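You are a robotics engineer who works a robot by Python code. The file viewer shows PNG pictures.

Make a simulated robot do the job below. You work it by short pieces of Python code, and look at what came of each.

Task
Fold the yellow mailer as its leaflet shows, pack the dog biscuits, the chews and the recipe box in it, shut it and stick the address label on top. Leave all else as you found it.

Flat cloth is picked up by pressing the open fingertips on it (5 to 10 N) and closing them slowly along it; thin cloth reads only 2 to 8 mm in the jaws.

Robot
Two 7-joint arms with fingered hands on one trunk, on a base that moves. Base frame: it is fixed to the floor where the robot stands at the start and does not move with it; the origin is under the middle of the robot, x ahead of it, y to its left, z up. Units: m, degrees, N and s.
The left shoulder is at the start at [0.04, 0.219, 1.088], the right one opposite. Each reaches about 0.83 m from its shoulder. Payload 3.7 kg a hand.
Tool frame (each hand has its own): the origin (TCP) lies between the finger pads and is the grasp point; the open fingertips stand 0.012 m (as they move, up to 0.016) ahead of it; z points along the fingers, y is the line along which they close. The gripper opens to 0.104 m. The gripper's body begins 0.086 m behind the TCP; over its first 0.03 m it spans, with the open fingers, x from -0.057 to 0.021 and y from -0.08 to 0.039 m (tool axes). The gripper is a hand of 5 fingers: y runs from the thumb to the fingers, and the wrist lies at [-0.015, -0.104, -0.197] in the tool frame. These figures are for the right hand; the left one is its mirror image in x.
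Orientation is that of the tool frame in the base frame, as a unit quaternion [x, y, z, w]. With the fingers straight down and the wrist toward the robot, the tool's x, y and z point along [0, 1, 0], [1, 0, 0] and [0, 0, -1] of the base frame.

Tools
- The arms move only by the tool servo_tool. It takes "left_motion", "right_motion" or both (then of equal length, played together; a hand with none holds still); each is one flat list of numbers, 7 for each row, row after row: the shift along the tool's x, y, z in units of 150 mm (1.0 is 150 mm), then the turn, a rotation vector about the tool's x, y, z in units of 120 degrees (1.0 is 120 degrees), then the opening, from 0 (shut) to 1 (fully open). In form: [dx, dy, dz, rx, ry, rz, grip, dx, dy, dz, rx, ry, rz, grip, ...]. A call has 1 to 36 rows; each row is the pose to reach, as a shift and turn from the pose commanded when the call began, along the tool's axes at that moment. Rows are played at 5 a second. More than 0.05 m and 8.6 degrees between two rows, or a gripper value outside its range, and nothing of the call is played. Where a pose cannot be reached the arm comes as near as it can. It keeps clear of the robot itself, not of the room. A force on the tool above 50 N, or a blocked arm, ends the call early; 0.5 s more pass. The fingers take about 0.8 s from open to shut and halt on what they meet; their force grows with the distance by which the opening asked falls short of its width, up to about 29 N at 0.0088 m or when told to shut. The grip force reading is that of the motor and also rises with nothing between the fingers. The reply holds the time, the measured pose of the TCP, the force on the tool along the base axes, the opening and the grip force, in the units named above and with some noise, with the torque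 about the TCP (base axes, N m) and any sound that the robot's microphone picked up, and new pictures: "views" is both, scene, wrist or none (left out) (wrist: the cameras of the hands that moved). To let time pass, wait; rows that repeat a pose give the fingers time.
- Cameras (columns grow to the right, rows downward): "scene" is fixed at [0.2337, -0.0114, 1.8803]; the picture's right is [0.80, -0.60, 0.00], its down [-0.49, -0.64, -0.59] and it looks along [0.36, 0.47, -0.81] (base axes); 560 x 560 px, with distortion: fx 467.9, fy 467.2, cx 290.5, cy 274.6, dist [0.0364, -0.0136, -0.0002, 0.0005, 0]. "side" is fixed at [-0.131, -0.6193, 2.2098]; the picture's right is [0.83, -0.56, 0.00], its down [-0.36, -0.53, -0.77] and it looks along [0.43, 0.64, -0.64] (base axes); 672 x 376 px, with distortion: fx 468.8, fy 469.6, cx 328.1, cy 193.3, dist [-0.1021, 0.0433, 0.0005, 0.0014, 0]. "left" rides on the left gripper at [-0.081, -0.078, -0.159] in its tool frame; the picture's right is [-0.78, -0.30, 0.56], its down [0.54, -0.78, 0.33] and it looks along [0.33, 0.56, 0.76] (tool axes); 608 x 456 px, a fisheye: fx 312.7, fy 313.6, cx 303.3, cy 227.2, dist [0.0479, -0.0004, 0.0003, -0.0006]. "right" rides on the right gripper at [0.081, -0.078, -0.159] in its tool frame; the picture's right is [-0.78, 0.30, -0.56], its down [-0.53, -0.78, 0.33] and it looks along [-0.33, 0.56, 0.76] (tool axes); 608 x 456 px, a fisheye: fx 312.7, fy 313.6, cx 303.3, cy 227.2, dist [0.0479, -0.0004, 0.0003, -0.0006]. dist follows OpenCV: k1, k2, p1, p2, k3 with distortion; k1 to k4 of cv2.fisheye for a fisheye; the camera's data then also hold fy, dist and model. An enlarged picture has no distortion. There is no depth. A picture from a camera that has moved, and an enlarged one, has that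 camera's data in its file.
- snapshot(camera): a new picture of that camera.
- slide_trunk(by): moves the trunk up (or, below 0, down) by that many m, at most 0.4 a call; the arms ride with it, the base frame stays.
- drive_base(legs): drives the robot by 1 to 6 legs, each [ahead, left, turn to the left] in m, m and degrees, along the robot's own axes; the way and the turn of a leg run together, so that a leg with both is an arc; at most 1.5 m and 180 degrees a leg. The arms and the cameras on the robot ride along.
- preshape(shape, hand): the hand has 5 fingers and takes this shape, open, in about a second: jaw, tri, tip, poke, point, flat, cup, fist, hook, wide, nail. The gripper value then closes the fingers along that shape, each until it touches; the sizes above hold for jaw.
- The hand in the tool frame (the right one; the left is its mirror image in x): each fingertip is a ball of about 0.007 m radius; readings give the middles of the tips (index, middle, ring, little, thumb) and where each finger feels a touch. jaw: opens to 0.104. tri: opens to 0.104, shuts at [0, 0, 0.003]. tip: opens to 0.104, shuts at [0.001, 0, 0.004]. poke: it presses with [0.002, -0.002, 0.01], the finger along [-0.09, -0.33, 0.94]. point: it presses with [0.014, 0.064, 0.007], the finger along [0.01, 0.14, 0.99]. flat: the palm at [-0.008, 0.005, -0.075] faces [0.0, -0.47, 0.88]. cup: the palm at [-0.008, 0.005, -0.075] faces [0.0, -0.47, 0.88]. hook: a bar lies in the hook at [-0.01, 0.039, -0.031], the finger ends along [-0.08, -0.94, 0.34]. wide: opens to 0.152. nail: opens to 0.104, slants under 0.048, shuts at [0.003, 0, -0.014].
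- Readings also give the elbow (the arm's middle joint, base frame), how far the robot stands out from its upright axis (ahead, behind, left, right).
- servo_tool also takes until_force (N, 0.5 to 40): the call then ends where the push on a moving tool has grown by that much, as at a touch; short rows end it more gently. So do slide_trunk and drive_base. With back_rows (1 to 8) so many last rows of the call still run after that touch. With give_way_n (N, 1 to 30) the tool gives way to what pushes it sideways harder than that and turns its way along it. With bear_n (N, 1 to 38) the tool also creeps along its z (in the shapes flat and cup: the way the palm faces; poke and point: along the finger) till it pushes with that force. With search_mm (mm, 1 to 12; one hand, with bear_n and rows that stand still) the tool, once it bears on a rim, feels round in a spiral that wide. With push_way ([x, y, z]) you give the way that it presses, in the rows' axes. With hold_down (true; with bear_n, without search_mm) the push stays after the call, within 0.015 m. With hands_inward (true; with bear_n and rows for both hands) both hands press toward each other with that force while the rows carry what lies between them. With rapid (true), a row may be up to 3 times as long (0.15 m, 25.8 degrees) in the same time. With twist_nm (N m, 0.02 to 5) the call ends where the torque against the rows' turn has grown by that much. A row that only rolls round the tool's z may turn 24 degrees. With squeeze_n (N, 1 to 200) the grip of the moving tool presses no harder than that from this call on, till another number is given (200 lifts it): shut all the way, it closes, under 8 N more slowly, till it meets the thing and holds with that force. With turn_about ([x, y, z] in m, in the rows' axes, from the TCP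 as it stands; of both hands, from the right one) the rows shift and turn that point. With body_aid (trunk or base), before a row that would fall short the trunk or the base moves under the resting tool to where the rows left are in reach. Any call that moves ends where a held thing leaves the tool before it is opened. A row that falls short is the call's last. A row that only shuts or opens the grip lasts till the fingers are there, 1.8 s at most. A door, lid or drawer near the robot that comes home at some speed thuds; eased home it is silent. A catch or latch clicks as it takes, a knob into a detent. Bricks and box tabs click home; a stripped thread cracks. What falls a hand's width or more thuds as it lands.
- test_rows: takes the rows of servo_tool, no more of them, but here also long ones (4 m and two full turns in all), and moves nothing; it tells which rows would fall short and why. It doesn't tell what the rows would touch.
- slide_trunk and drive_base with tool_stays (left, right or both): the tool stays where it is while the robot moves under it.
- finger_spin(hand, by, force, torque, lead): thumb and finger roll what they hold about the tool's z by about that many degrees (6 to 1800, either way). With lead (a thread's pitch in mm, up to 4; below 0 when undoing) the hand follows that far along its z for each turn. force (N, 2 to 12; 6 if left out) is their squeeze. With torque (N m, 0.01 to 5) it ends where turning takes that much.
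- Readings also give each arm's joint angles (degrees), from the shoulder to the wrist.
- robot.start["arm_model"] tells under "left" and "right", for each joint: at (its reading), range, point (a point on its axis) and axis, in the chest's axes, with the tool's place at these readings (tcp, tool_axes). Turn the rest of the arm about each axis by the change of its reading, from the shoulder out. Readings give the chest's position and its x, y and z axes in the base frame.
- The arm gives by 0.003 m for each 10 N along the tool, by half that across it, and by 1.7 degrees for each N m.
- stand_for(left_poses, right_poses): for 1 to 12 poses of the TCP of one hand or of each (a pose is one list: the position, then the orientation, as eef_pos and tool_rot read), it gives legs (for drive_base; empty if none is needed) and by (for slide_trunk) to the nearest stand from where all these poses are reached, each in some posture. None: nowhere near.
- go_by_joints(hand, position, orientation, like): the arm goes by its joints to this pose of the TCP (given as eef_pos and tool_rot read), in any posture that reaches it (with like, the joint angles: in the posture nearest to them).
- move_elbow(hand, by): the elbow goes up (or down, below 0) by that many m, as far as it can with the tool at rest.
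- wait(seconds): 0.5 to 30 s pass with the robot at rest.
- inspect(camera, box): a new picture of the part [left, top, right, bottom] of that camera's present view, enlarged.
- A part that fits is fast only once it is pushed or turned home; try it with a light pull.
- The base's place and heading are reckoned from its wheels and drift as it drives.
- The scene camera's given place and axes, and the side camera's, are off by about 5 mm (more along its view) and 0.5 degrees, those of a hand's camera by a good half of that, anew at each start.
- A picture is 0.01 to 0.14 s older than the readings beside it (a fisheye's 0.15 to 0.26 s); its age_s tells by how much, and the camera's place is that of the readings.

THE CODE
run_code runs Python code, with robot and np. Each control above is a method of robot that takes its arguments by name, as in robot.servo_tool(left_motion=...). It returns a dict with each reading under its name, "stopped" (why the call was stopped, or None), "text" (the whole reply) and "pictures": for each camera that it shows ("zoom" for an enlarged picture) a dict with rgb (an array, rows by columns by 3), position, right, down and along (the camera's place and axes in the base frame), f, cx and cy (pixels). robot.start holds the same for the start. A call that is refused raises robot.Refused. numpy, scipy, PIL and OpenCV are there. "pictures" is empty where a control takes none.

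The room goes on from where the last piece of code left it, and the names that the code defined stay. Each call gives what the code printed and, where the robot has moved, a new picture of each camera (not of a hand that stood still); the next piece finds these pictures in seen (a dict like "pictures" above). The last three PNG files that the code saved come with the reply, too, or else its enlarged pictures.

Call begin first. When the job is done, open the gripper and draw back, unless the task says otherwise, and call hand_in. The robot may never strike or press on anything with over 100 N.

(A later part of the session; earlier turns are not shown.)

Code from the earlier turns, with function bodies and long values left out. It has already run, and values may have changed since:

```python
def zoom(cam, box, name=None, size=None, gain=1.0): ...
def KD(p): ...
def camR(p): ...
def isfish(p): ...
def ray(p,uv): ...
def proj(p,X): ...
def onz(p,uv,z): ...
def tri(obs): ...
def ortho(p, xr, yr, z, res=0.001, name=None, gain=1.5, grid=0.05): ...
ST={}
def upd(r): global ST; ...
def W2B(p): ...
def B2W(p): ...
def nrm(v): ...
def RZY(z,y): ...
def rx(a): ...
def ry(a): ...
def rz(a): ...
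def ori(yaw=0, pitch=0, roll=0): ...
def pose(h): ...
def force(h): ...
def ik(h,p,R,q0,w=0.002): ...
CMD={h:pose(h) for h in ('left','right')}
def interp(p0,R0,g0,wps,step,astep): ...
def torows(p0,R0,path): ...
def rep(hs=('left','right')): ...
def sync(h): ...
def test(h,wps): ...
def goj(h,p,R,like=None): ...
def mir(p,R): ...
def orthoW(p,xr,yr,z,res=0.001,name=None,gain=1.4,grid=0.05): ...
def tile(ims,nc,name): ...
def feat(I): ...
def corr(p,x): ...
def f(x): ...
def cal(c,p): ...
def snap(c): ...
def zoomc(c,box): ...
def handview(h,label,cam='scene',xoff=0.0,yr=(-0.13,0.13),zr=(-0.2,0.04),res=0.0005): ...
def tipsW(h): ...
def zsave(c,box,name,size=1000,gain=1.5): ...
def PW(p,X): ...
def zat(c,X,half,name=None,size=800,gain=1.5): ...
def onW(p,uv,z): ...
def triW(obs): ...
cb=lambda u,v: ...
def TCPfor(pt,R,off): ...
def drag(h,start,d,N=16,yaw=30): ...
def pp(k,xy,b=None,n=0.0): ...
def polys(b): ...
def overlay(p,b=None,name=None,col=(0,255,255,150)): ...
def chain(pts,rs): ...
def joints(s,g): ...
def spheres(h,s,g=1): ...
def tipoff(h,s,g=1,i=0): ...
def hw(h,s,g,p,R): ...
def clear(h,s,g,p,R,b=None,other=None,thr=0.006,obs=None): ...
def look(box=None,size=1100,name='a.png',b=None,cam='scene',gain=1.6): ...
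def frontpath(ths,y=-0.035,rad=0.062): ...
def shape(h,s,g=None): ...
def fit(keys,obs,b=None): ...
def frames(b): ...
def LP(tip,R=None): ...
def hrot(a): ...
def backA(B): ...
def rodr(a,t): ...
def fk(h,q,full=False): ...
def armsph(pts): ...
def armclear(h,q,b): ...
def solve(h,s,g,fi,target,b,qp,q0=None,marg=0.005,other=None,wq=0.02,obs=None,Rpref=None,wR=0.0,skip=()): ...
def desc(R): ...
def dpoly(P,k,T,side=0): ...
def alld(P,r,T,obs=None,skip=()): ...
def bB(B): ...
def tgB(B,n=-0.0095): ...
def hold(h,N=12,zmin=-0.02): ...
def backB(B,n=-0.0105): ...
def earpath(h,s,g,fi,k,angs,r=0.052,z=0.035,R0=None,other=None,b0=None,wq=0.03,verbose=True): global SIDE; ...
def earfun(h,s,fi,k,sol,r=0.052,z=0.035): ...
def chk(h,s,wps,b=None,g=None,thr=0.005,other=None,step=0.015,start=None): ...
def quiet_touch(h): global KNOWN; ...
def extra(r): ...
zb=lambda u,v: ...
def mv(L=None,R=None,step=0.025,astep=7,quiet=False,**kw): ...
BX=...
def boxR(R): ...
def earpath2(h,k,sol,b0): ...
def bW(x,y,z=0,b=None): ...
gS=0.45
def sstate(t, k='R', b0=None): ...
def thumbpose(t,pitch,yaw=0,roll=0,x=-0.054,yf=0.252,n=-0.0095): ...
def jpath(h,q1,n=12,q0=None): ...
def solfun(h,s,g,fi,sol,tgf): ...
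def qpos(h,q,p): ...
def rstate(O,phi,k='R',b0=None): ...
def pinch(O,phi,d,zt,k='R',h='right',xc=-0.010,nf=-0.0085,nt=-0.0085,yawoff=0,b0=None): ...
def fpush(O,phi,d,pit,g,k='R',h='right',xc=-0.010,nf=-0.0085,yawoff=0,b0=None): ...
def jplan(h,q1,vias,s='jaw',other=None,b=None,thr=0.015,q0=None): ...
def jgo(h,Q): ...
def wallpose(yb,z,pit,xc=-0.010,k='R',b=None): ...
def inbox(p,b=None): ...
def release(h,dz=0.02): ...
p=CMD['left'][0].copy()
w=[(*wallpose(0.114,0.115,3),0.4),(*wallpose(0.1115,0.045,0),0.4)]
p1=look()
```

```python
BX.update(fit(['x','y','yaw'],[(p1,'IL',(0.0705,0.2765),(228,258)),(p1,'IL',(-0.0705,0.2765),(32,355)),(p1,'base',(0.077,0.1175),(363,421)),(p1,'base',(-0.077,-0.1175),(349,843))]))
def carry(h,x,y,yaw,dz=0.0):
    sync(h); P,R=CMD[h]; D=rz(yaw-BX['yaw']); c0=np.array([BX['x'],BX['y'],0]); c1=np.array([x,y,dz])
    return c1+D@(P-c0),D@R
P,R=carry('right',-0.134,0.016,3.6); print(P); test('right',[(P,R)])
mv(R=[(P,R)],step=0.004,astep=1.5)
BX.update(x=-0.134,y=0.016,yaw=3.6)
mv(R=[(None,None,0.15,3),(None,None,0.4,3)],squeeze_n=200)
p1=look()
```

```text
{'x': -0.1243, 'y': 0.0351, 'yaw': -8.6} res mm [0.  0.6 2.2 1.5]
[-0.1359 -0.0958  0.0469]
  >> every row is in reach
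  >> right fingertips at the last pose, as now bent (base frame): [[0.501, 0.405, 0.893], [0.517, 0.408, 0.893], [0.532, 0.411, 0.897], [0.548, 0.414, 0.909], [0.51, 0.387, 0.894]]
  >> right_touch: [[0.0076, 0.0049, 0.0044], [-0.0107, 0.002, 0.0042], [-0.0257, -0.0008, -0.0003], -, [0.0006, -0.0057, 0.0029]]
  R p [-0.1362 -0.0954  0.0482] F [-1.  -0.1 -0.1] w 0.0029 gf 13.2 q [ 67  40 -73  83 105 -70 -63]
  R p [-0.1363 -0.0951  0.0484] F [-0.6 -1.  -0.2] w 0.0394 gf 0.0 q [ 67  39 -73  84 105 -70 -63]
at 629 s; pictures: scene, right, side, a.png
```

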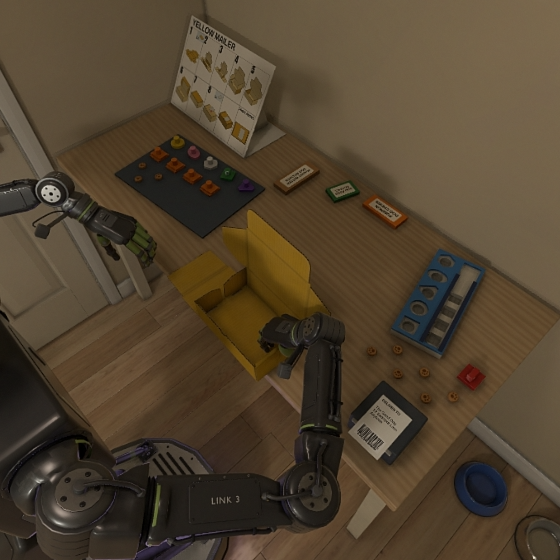

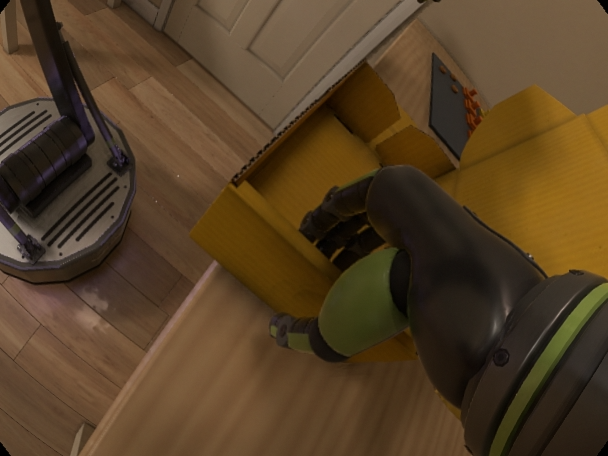

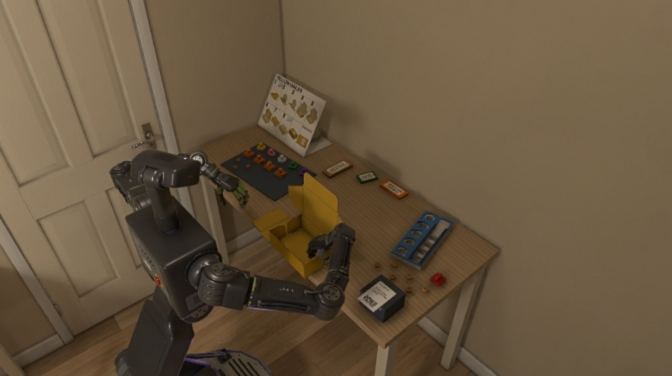

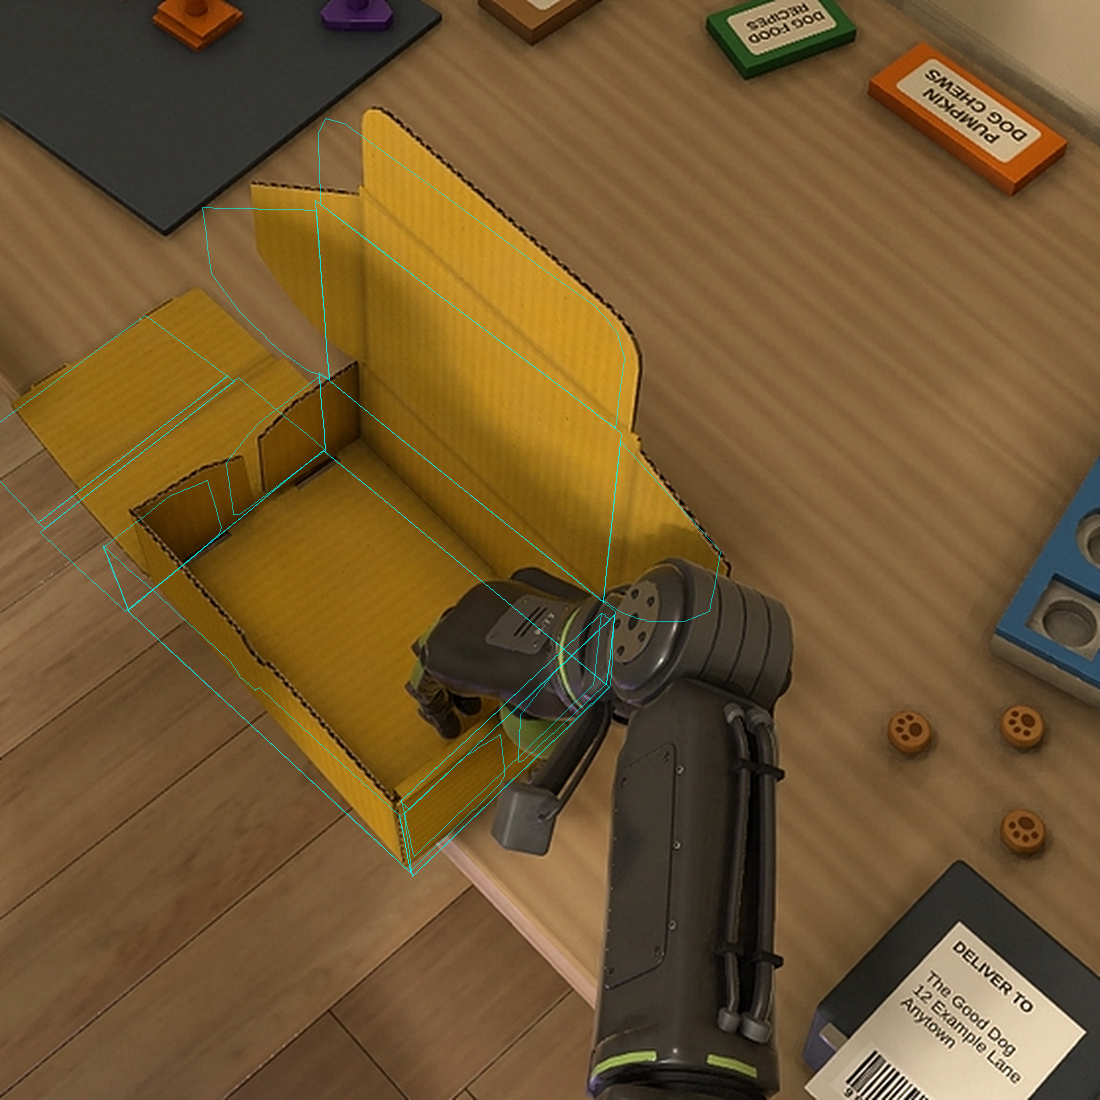

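```python
BX.update(fit(['x','y','yaw'],[(p1,'IL',(0.0705,0.2765),(196,288)),(p1,'IL',(-0.0705,0.2765),(11,404)),(p1,'base',(0.077,0.1175),(361,438)),(p1,'base',(-0.077,-0.1175),(408,867))]))
mv(R=[(None,None,0.0,1),(None,None,0.0,3)],squeeze_n=20)
P,R=carry('right',-0.134,0.016,3.6); R=rz(2.0)@R
mv(R=[(P,R)],step=0.003,astep=1.2)
BX.update(x=-0.134,y=0.016,yaw=3.6)
p1=look()
```

```text
{'x': -0.122, 'y': 0.016, 'yaw': -1.7} res mm [1.6 1.7 1.5 1.2]
  >> right_touch: [[0.0086, 0.0042, 0.0047], [-0.0088, 0.0022, 0.0025], [-0.026, -0.0026, -0.0001], -, [0.0001, -0.0064, 0.0028]]
  R p [-0.1362 -0.095   0.0483] F [ 0.1 -0.1  0. ] w 0.0034 gf 20.0 q [ 67  39 -73  84 105 -70 -63]
  >> right_touch: [[0.0078, 0.0062, 0.0041], [-0.0092, 0.001, 0.0029], [-0.026, -0.003, -0.0005], -, [0.0011, -0.0059, 0.0023]]
  R p [-0.1373 -0.0962  0.0472] F [ 0.2 -0.8  3.4] w 0.0019 gf 19.8 q [ 67  37 -74  80 107 -75 -71]
at 633 s; pictures: scene, right, side, a.png
```

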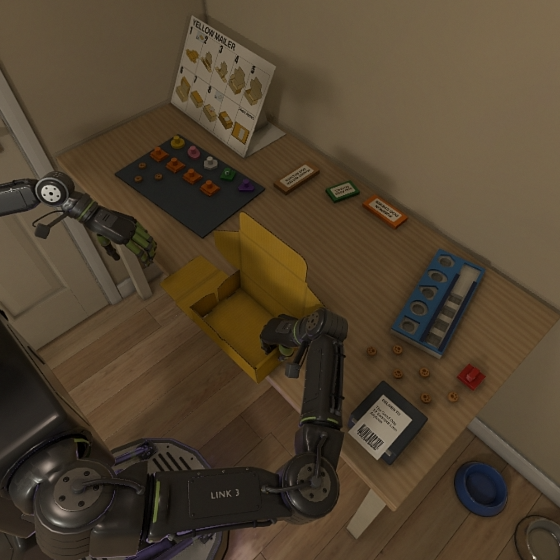

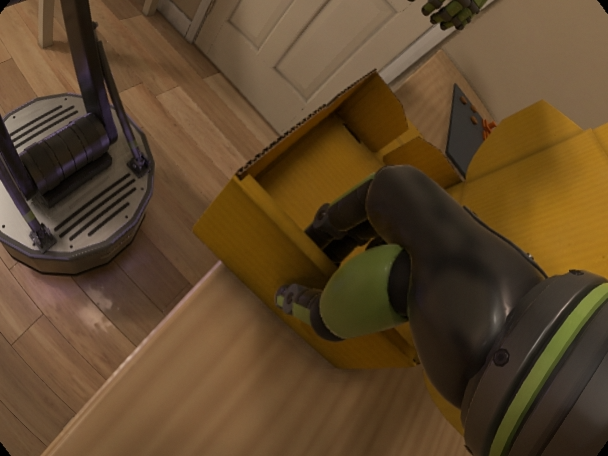

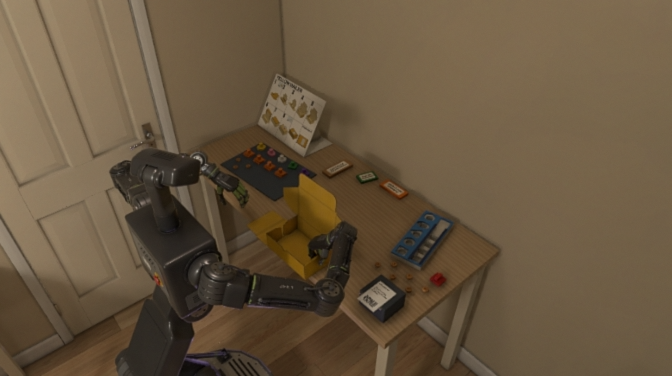

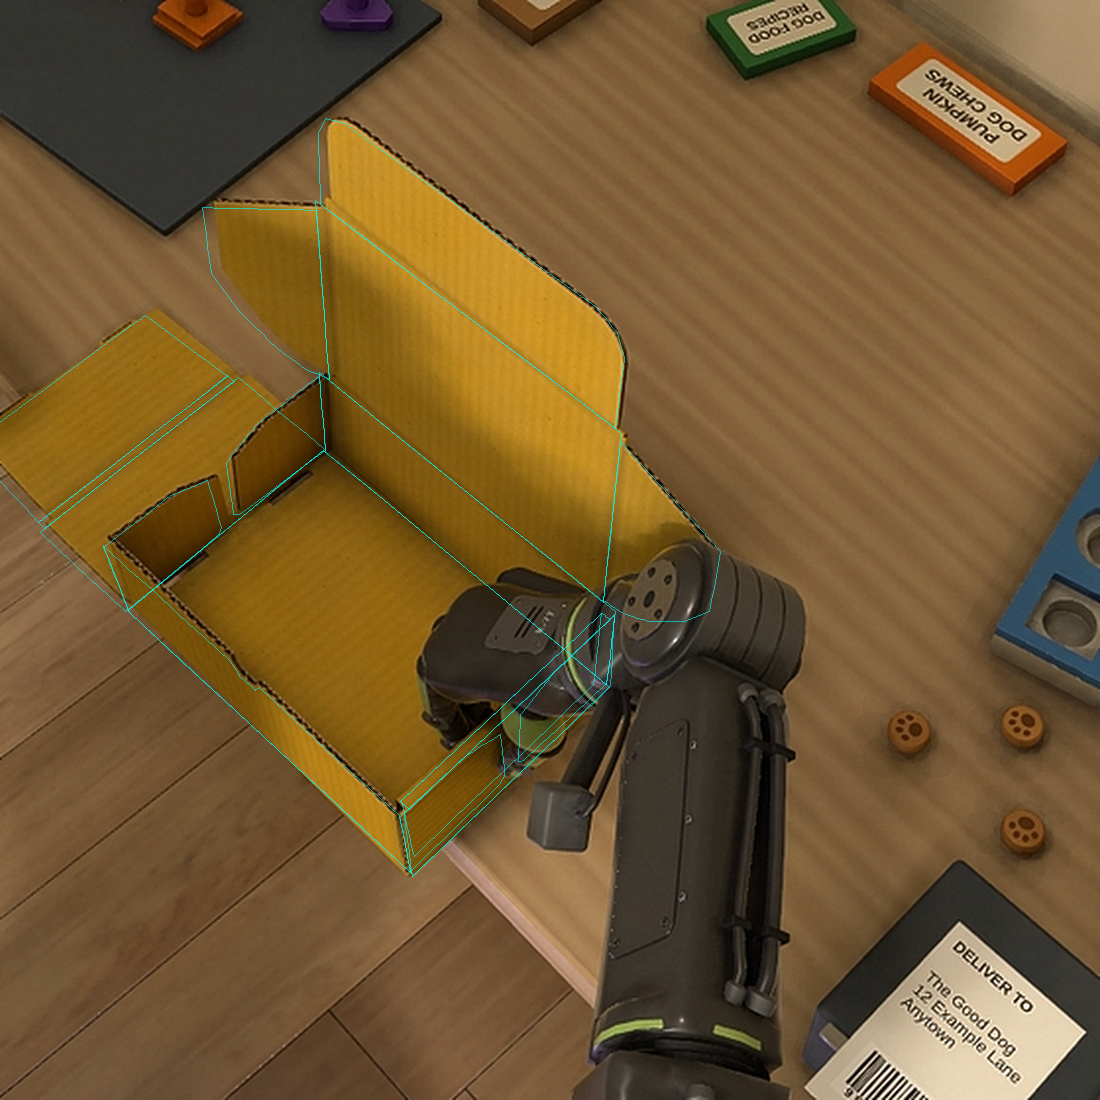

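```python
sync('right'); P,R=CMD['right']
mv(R=[(P+[-0.001,0,0.001],rz(1.0)@R,None,2)],quiet=True)
mv(R=[(None,None,0.15,3),(None,None,0.4,3)],squeeze_n=200)
sync('right'); P,R=CMD['right']
mv(R=[(P+[-0.003,0,0.065],R),(bW(-0.02,-0.07,0.115),ori(93.4,0.3),0.7)],step=0.012)
SB=[150,185,400,435]
p1=look()
```

```text
>> right_touch: [[0.0076, 0.0054, 0.0041], [-0.0088, 0.001, 0.0031], [-0.0261, -0.0036, -0.0004], -, [0.001, -0.0062, 0.0032]]
  R p [-0.1386 -0.0955  0.0467] F [ 0.8 -0.9 -0.3] w 0.0413 gf 0.0 q [ 67  37 -74  80 107 -75 -71]
  R p [-0.1504 -0.0553  0.1196] F [0.1 0.1 0. ] w 0.0710 gf 0.1 q [ 74  39 -73  93 103 -70 -45]
at 639 s; pictures: scene, right, side, a.png
```

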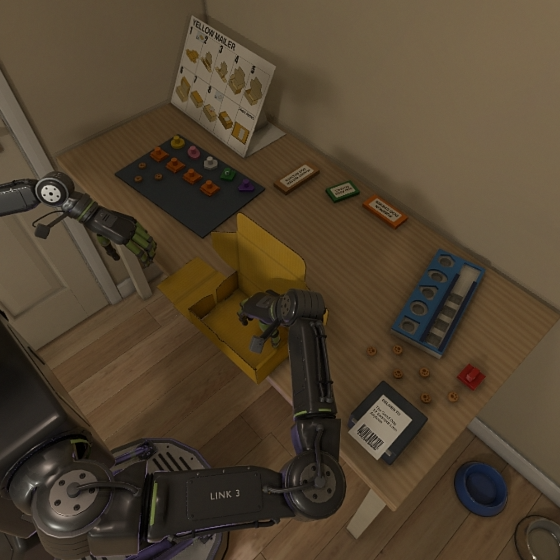

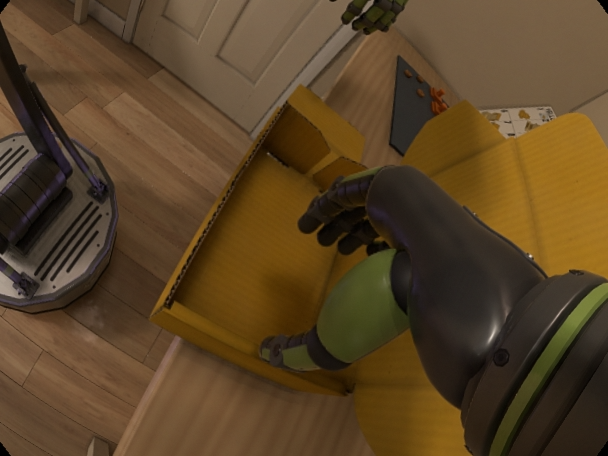

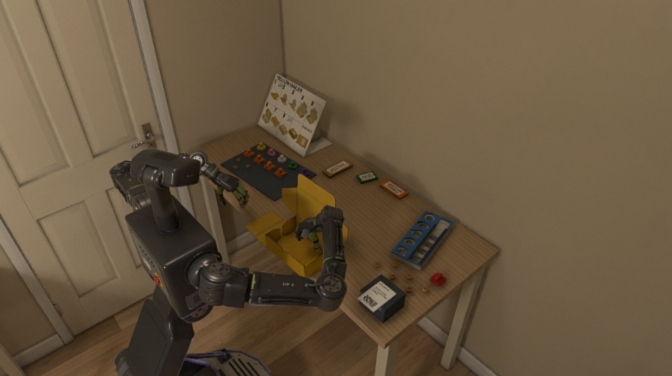

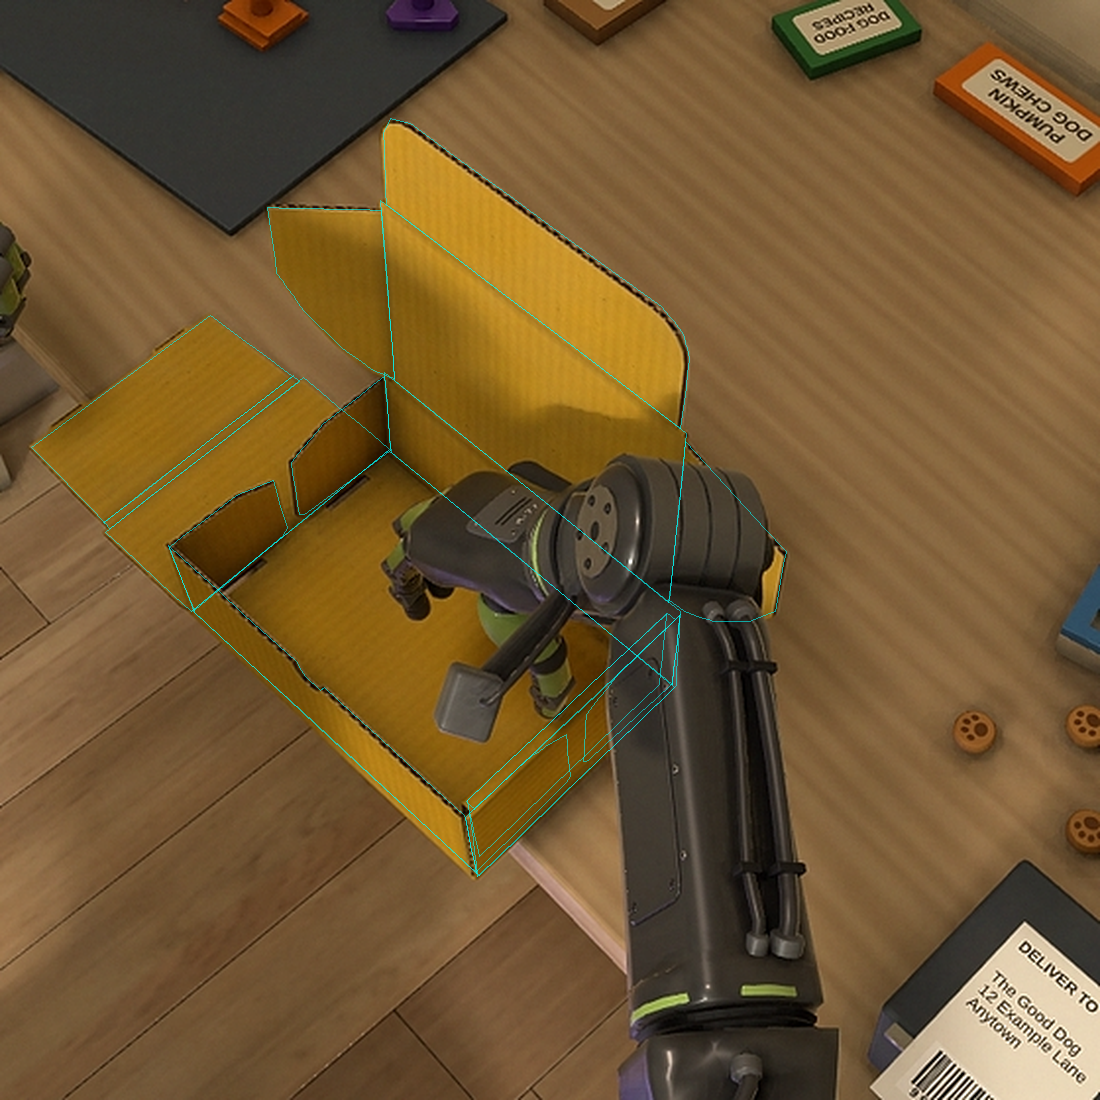

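```python
BX.update(x=-0.135)
RHR=ori(93.6,0.4); w=[(bW(-0.01,-0.04,0.10),RHR),(bW(-0.006,-0.044,0.02),RHR)]
chk('right','jaw',w,thr=0.008); mv(R=w,step=0.015)
print(tipsW('right').round(4))
hold('right',18,zmin=0.003)
HR=('right','jaw',0.7,*pose('right'))
def dstate(t): 
    e=np.clip(t/23,0,1); return dict(BX,DL=25-t,Lid=-22*e)
q=np.array(ST['left_joint angles']); solD=[]
for t in (-15,0,12,23,35,45):
    b=dstate(t); tg=pp('DL',(0.228,0.155),b,n=0.0095); SIDE={'DL':1}
    q,P,R,c=solve('left','point',1,0,tg,b,q,other=HR,wq=0.03,marg=0.008,Rpref=ori(-15,35),wR=0.05); solD.append((t,P,R,q))
    print(t,P,q.round(),round(c,1),*desc(R),clear('left','point',1,P,R,b,other=HR,thr=0.006))
SIDE={}
```

```text
chk []
  R p [-0.1377 -0.0307  0.0203] F [ 0.1 -0.2 -0.8] w 0.0710 gf 0.0 q [ 66  33 -77  84  98 -61 -51]
[[-0.1464  0.0114  0.0162]
 [-0.1282  0.0138  0.0165]
 [-0.1134  0.0155  0.0206]
 [-0.0971  0.0169  0.0333]
 [-0.1353 -0.0748  0.0172]]
  >> right_touch: [-, [-0.0065, 0.0438, 0.0115], -, -, -]
  >> stopped in row 4 (right hand): the force on the tool changed by as much as was asked; the commanded pose now lies on the row's line, as far along as the tool got
  >> right_touch: [-, [-0.0072, 0.0426, 0.0117], -, -, [0.0038, -0.0496, 0.0111]]
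  R p [-0.1363 -0.0272  0.0149] F [-1.6 -1.1 18.1] w 0.0725 gf 0.2 q [ 65  32 -77  83  97 -60 -52]
-15 [-0.1231  0.1992  0.1109] [  6.  41. -11. 114.  77. -32. -34.] 2.4 axis [ 0.75 -0.64 -0.18] z [ 0.53 -0.43 -0.73] x [0.65 0.75 0.04] [('DL', 'idxT', 2), ('DL', 'idx', 2)]
0 [-0.1192  0.2022  0.1077] [  3.  35.  -7. 115.  67. -30. -26.] 0.7 axis [ 0.81 -0.57 -0.14] z [ 0.57 -0.42 -0.7 ] x [ 0.57  0.82 -0.03] [('DL', 'idxT', 1)]
12 [-0.0986  0.2067  0.1096] [  5.  30.  -6. 114.  57. -34. -20.] 0.5 axis [ 0.85 -0.5  -0.15] z [ 0.6  -0.37 -0.71] x [ 0.5   0.86 -0.03] [('DL', 'idxT', 1)]
23 [-0.0804  0.2098  0.1066] [  8.  26.  -5. 113.  48. -38. -16.] 0.3 axis [ 0.88 -0.44 -0.19] z [ 0.6  -0.32 -0.74] x [ 0.45  0.89 -0.02] [('DL', 'idxT', 1)]
35 [-0.0742  0.2107  0.1042] [  9.  23.  -5. 113.  42. -42. -12.] 0.2 axis [ 0.89 -0.4  -0.22] z [ 0.59 -0.27 -0.76] x [ 0.4   0.91 -0.02] [('DL', 'idxT', 1)]
45 [-0.0687  0.2095  0.1021] [ 10.  20.  -5. 113.  36. -45. -10.] 0.1 axis [ 0.9  -0.36 -0.25] z [ 0.58 -0.24 -0.78] x [ 0.37  0.93 -0.02] [('DL', 'idxT', 2)]
at 644 s; pictures: scene, right, side
```

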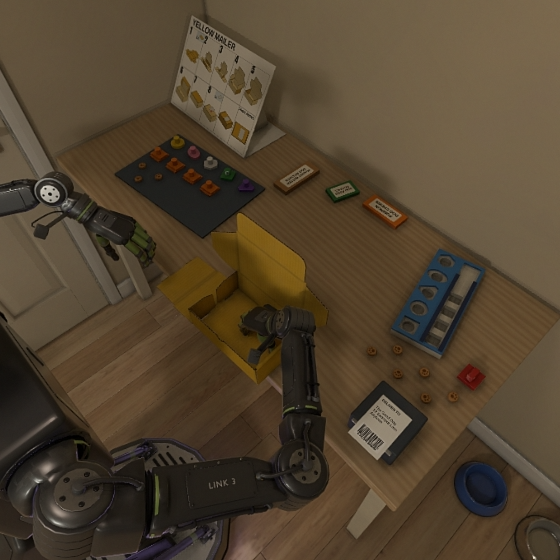

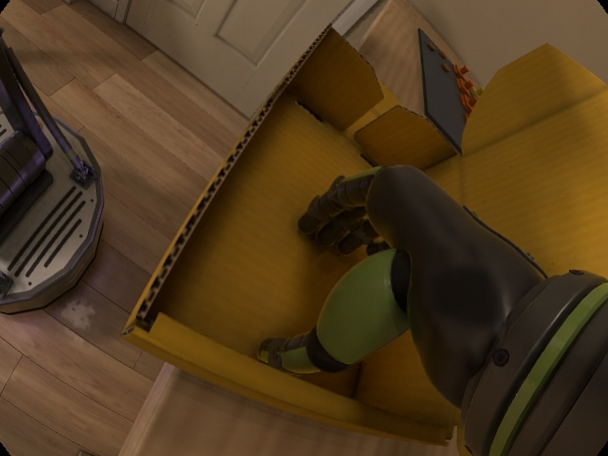

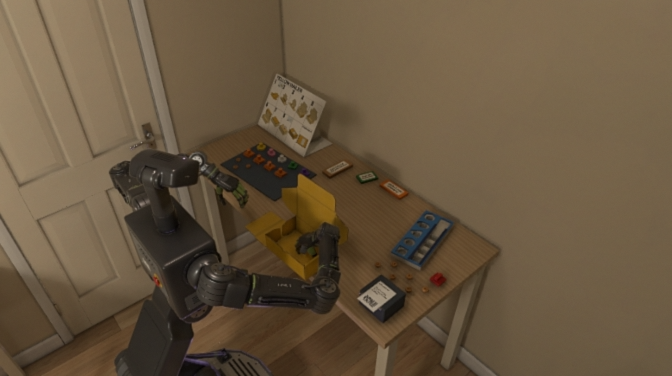

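```python
MUTE=['right']
shape('left','point')
solD=[(t,P,ori(-35,35),q) for t,P,R,q in solD]
dl=solfun('left','point',1,0,solD,lambda t,n=0.0095: pp('DL',(0.228,0.155),dstate(t),n=n))
P0,R0=dl(-15); w=[(P0+[-0.04,0.02,0.02],R0),(P0,R0)]
chk('left','point',w,other=HR); test('left',w+[dl(45)])
mv(L=w,step=0.02)
mv(L=[dl(t) for t in (0,12,23,35,45)],step=0.006)
p1=look(b=dstate(45))
```

```text
chk []
  >> every row is in reach
  >> left fingertips at the last pose, as now bent (base frame): [[0.585, 0.681, 0.99], [0.518, 0.746, 0.997], [0.521, 0.761, 1.0], [0.524, 0.773, 1.004], [0.546, 0.698, 0.994]]
  L p [-0.1311  0.1956  0.1162] F [ 0.1 -0.3  0.2] w 0.0000 gf 0.2 q [ 11  47 -17 122  51 -37   1]
  >> left_touch: [[-0.0101, 0.0682, 0.005], -, -, -, -]
  L p [-0.0645  0.2235  0.1074] F [-1.8 -0.4  0.7] w 0.0961 gf 0.0 q [ 23  46 -24 105  66 -32 -14]
at 653 s; pictures: scene, left, side, a.png
```

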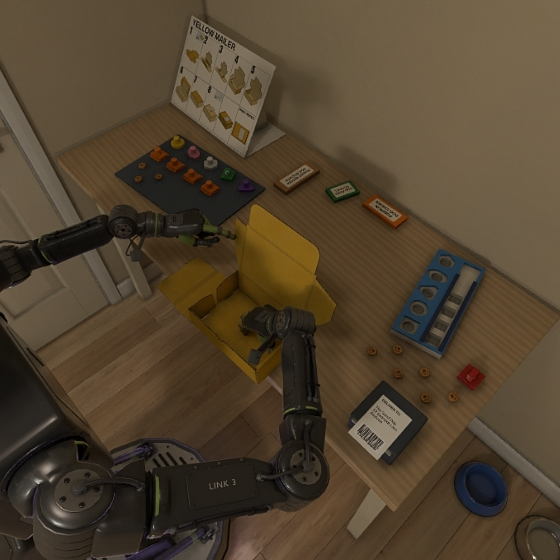

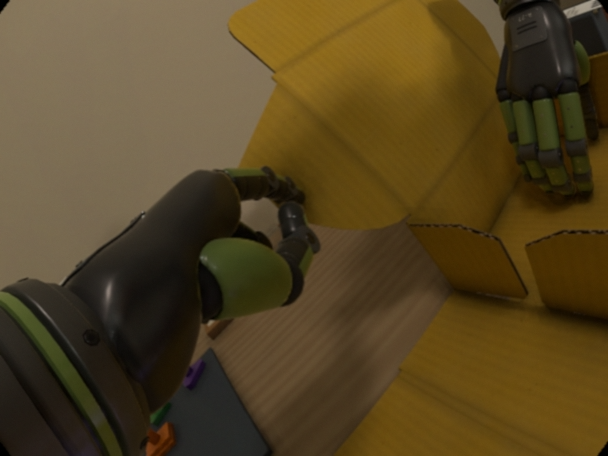

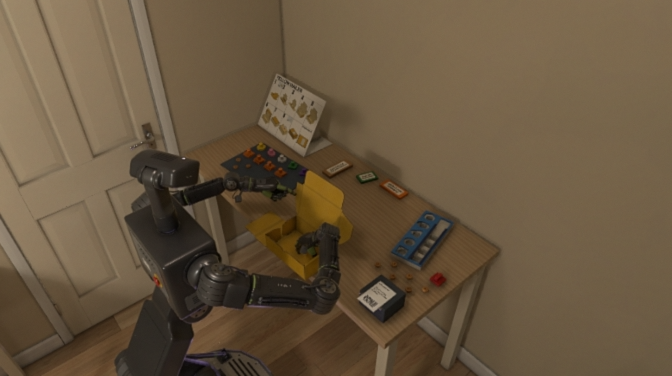

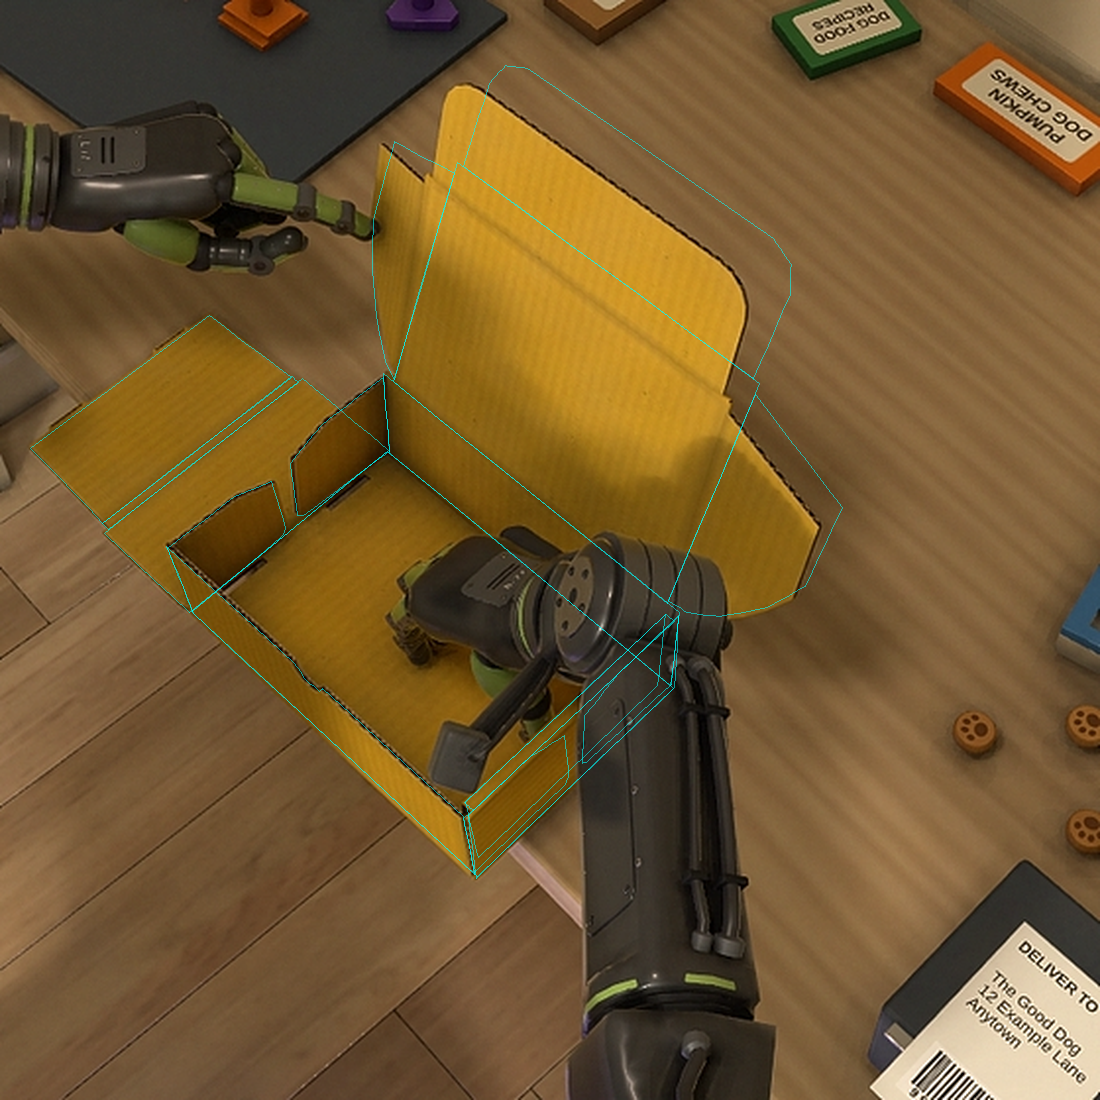

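```python
mv(L=[dl(t) for t in (35,23,12,0)]+[(dl(0)[0]+[-0.04,0.03,0],None)],step=0.008)
p1=look(b=dict(BX,DL=0,Lid=-2))
```

```text
L p [-0.1615  0.2371  0.1161] F [ 0.4 -0.7 -0.2] w 0.0000 gf 0.0 q [  0  59 -11 125  59 -27  -1]
at 657 s; pictures: scene, left, side, a.png
```

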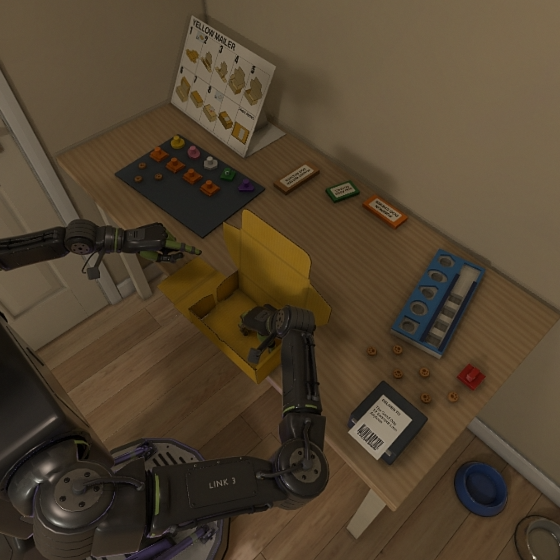

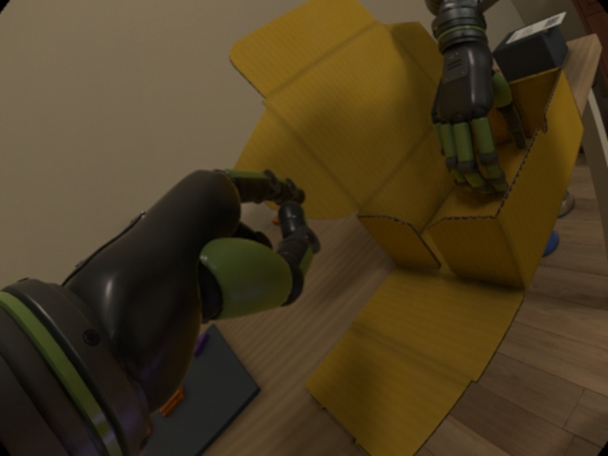

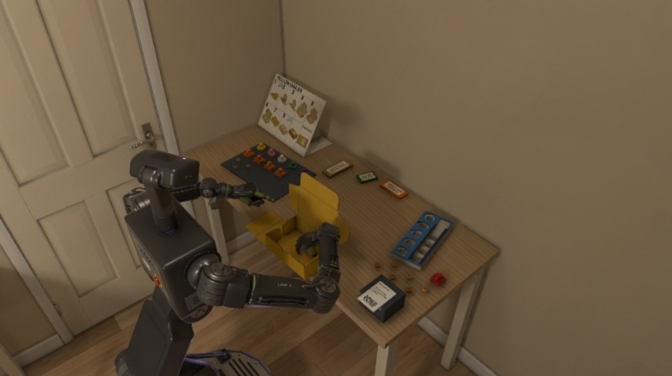

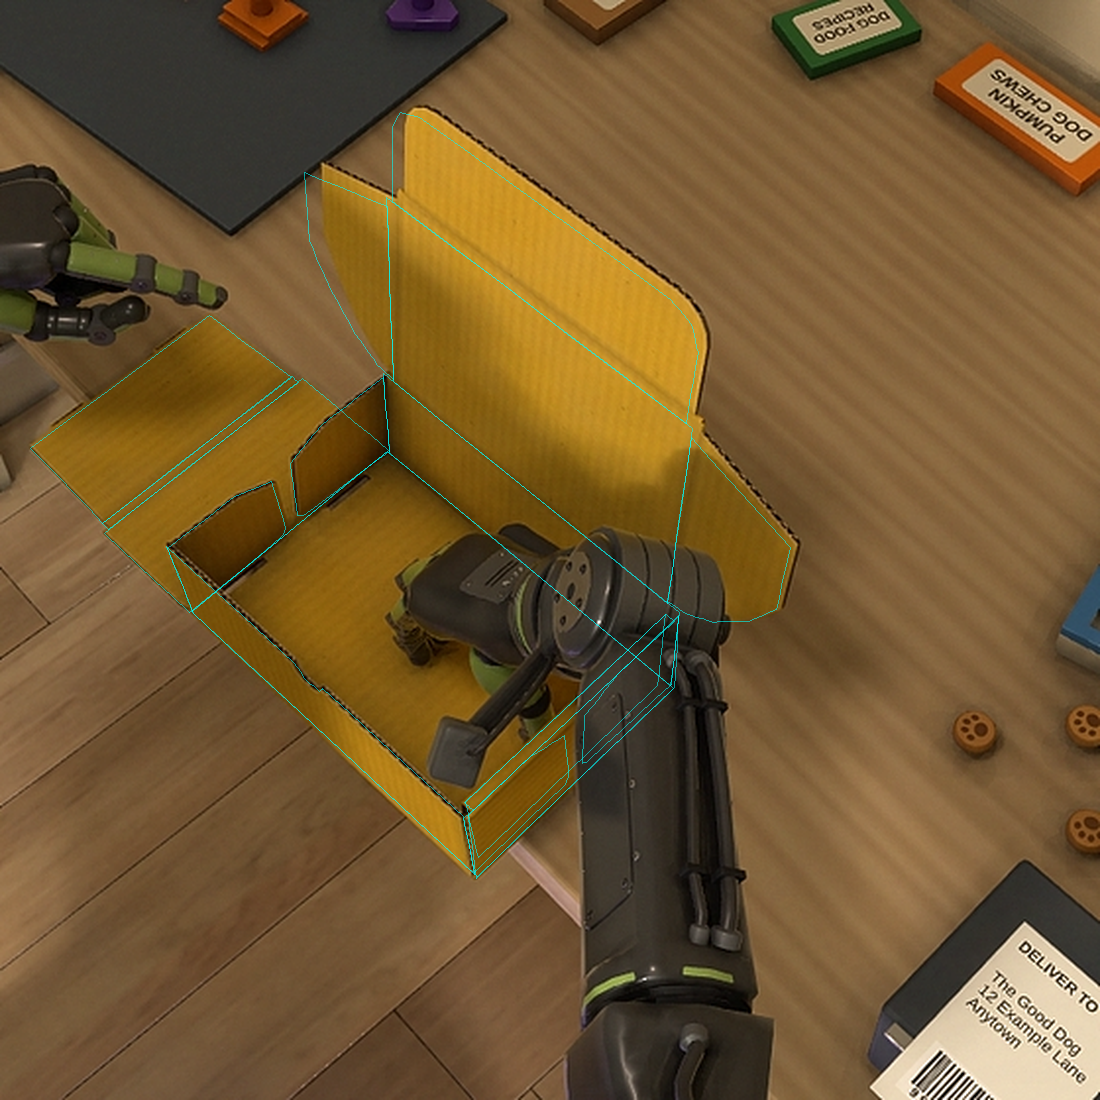

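```python
BX.update(DL=-4,Lid=-5)
shape('left','jaw',0.45)
solL=[(t,None,ori(-ya,pi),None) for t,ya,pi in [(0,8,72),(15,12,70),(34,17,68),(50,21,69),(70,28,70),(90,33,69),(110,35,66),(130,36,61),(150,37,55),(165,37,47)]]
thL=solfun('left','jaw',gS,4,solL,lambda t,n=-0.0095,x=-0.054: pp('IL',(x,0.252),sstate(t,'L'),n=n))
P0,R0=thL(0,n=-0.018); Ppre=P0+[-0.055,0,0]
qpre,e,_=ik('left',Ppre,R0,[19,60,-93,107,84,88,-45]); print(qpre.round(),e); q=qpre
for t in (0,15,34,50,70,90,110,130,150,170):
    P,R=thL(t); q,e,_=ik('left',P,R,q); print(t,P,q.round(),round(e*1000,1),clear('left','jaw',gS,P,R,sstate(t,'L'),other=HR,thr=0.005))
Q=jplan('left',qpre,[(-0.22,0.27,0.09),(-0.265,0.27,0.05)],other=HR)
```

```text
[ 20.  60. -93. 106.  84.  87. -44.] 1.591066962373609e-07
0 [-0.1978  0.2631  0.0234] [ 25.  58. -90. 104.  88.  80. -42.] 0.0 [('IL', 'thbT', 1), ('IL', 'thb', 2)]
15 [-0.1966  0.2584  0.0689] [ 29.  66. -90. 114.  90.  73. -43.] 0.0 [('IL', 'thbT', 1), ('IL', 'thb', 3)]
34 [-0.194   0.2293  0.1192] [ 34.  70. -88. 125.  96.  64. -48.] 0.0 [('IL', 'thbT', 1)]
50 [-0.1929  0.2011  0.1442] [ 36.  69. -87. 128.  97.  60. -50.] 0.0 [('IL', 'thbT', 1)]
70 [-0.1912  0.1577  0.163 ] [ 40.  66. -86. 129.  97.  54. -50.] 0.0 [('IL', 'thbT', 1)]
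90 [-0.1882  0.1104  0.1659] [ 42.  60. -86. 128. 101.  49. -55.] 0.0 [('IL', 'thbT', 1)]
110 [-0.1859  0.0919  0.1573] [ 44.  57. -87. 128. 106.  46. -58.] 0.0 [('IL', 'thbT', 1)]
130 [-0.1831  0.0767  0.1429] [ 47.  55. -88. 127. 115.  43. -65.] 0.0 [('IL', 'thbT', 1)]
150 [-0.1803  0.0664  0.1243] [ 50.  53. -90. 127. 125.  42. -71.] 0.0 [('IL', 'thbT', 1)]
170 [-0.1773  0.062   0.1029] [ 56.  52. -95. 127. 140.  42. -80.] 0.0 [('IL', 'thbT', 1), ('F', 'thb', 3), ('F', 'thbT', 4), ('IL', 'thb', 4)]
[  3.  89. -39. 126.  68.  11. -15.] [-0.22  0.27  0.09]
[  4.  83. -66. 122.  76.  49. -30.] [-0.265  0.27   0.05 ]
[ 20.  60. -93. 106.  84.  87. -44.] [-0.2528  0.2631  0.0149]
z 0.015 0.114 arm ('IL', 7, 200)
chk []
at 661 s; pictures: scene, left, side
```

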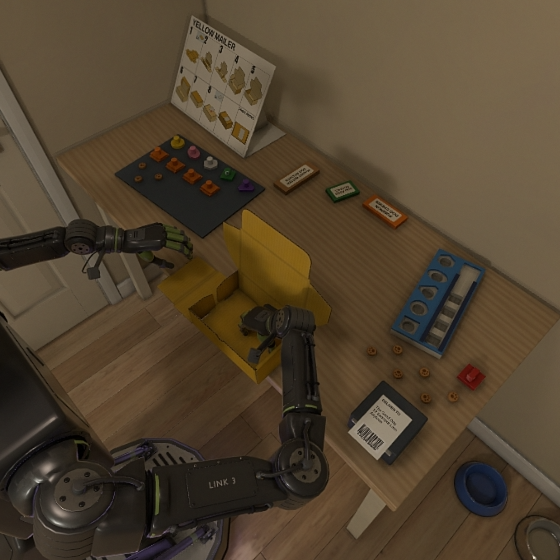

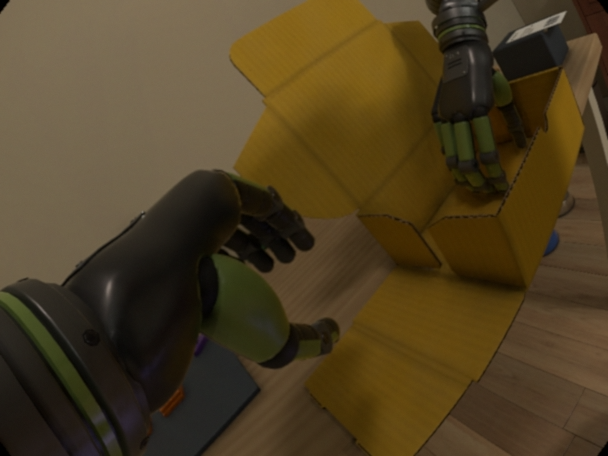

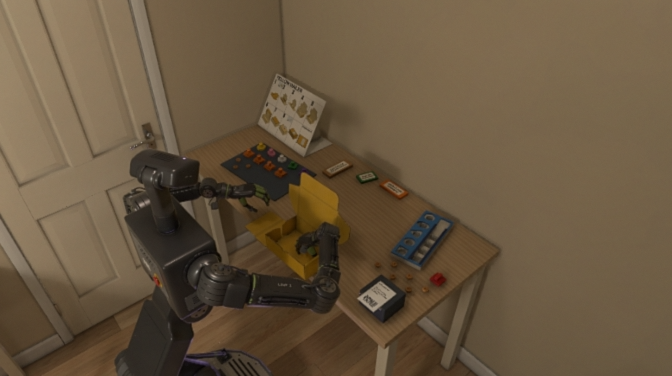

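```python
jgo('left',Q[:2])
mv(L=[(Ppre,R0)],step=0.015)
print(tipsW('left').round(4))
mv(L=[(P0,R0)],step=0.008)
print(tipsW('left').round(4)); look()
```

```text
L p [-0.2205  0.2692  0.0907] F [-0.2  0.3 -0.6] w 0.0471 gf 0.1 q [  0  90 -36 126  72  11 -20]
  L p [-0.265   0.2695  0.0502] F [ 0.5  0.  -0.3] w 0.0471 gf 0.0 q [  2  84 -63 123  76  49 -30]
  L p [-0.2532  0.2631  0.0152] F [ 0.   0.3 -0.6] w 0.0471 gf 0.0 q [ -3  58 -65 107  75  74 -42]
[[-0.2416  0.255   0.0421]
 [-0.2376  0.2727  0.0425]
 [-0.2384  0.2889  0.0446]
 [-0.2493  0.3055  0.0506]
 [-0.2603  0.264  -0.0154]]
  L p [-0.1984  0.2646  0.0151] F [0.1 0.4 0.8] w 0.0471 gf 0.1 q [  4  54 -62 102  78  67 -39]
[[-0.1868  0.2565  0.042 ]
 [-0.1828  0.2742  0.0424]
 [-0.1836  0.2904  0.0445]
 [-0.1944  0.307   0.0504]
 [-0.2055  0.2654 -0.0155]]
at 667 s; pictures: scene, left, side, a.png
```

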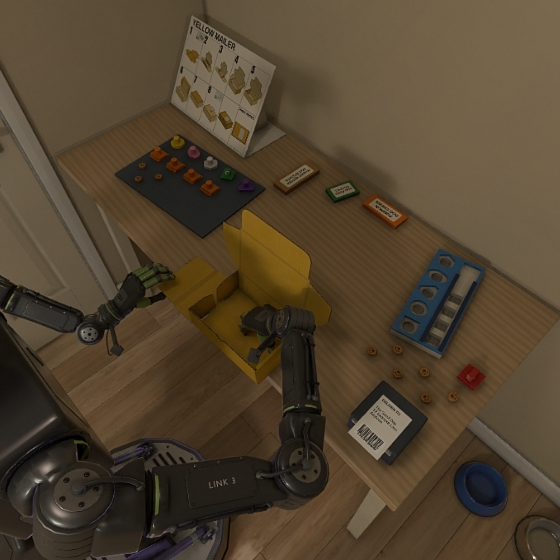

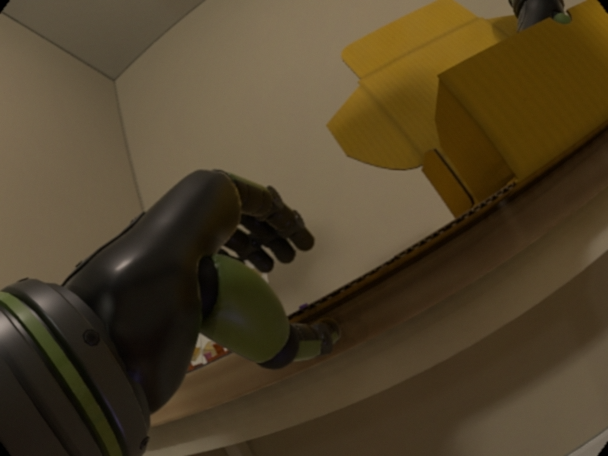

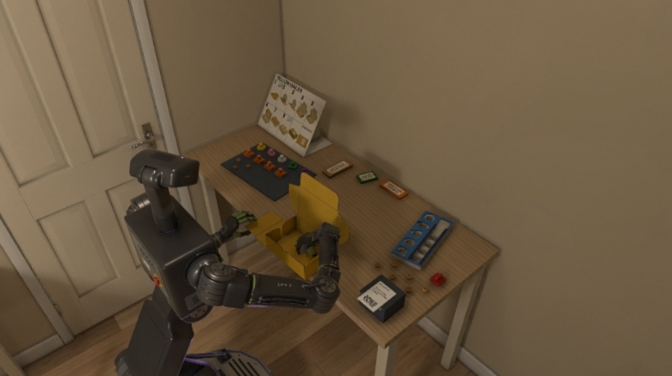

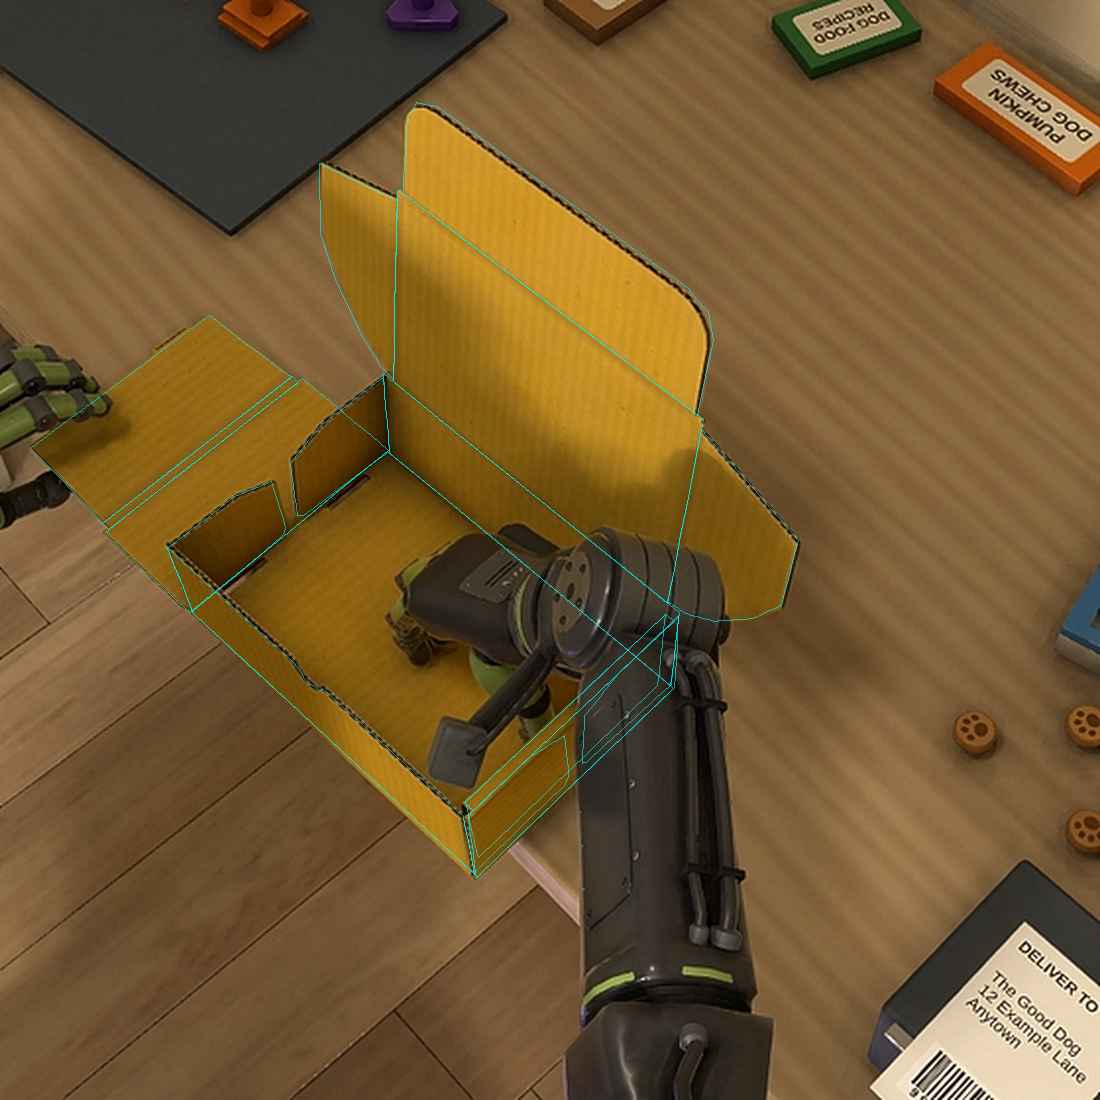

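```python
mv(L=[thL(t) for t in (0,8,15,25,34,42,50)],step=0.01)
mv(L=[thL(t) for t in (60,70,80,90,100)],step=0.008)
look(b=sstate(100,'L'))
```

```text
>> left_touch: [-, -, -, -, [-0.0051, -0.0277, 0.0035]]
  L p [-0.193   0.2006  0.1455] F [-0.2  1.  -0.9] w 0.0469 gf 0.2 q [ 11  66 -57 129  94  49 -53]
  >> left_touch: [-, -, -, -, [-0.0017, -0.0349, 0.0118]]
  L p [-0.1876  0.1027  0.1613] F [-0.4  2.1  0.9] w 0.0470 gf 0.0 q [ 21  55 -61 129 103  34 -62]
at 675 s; pictures: scene, left, side, a.png
```

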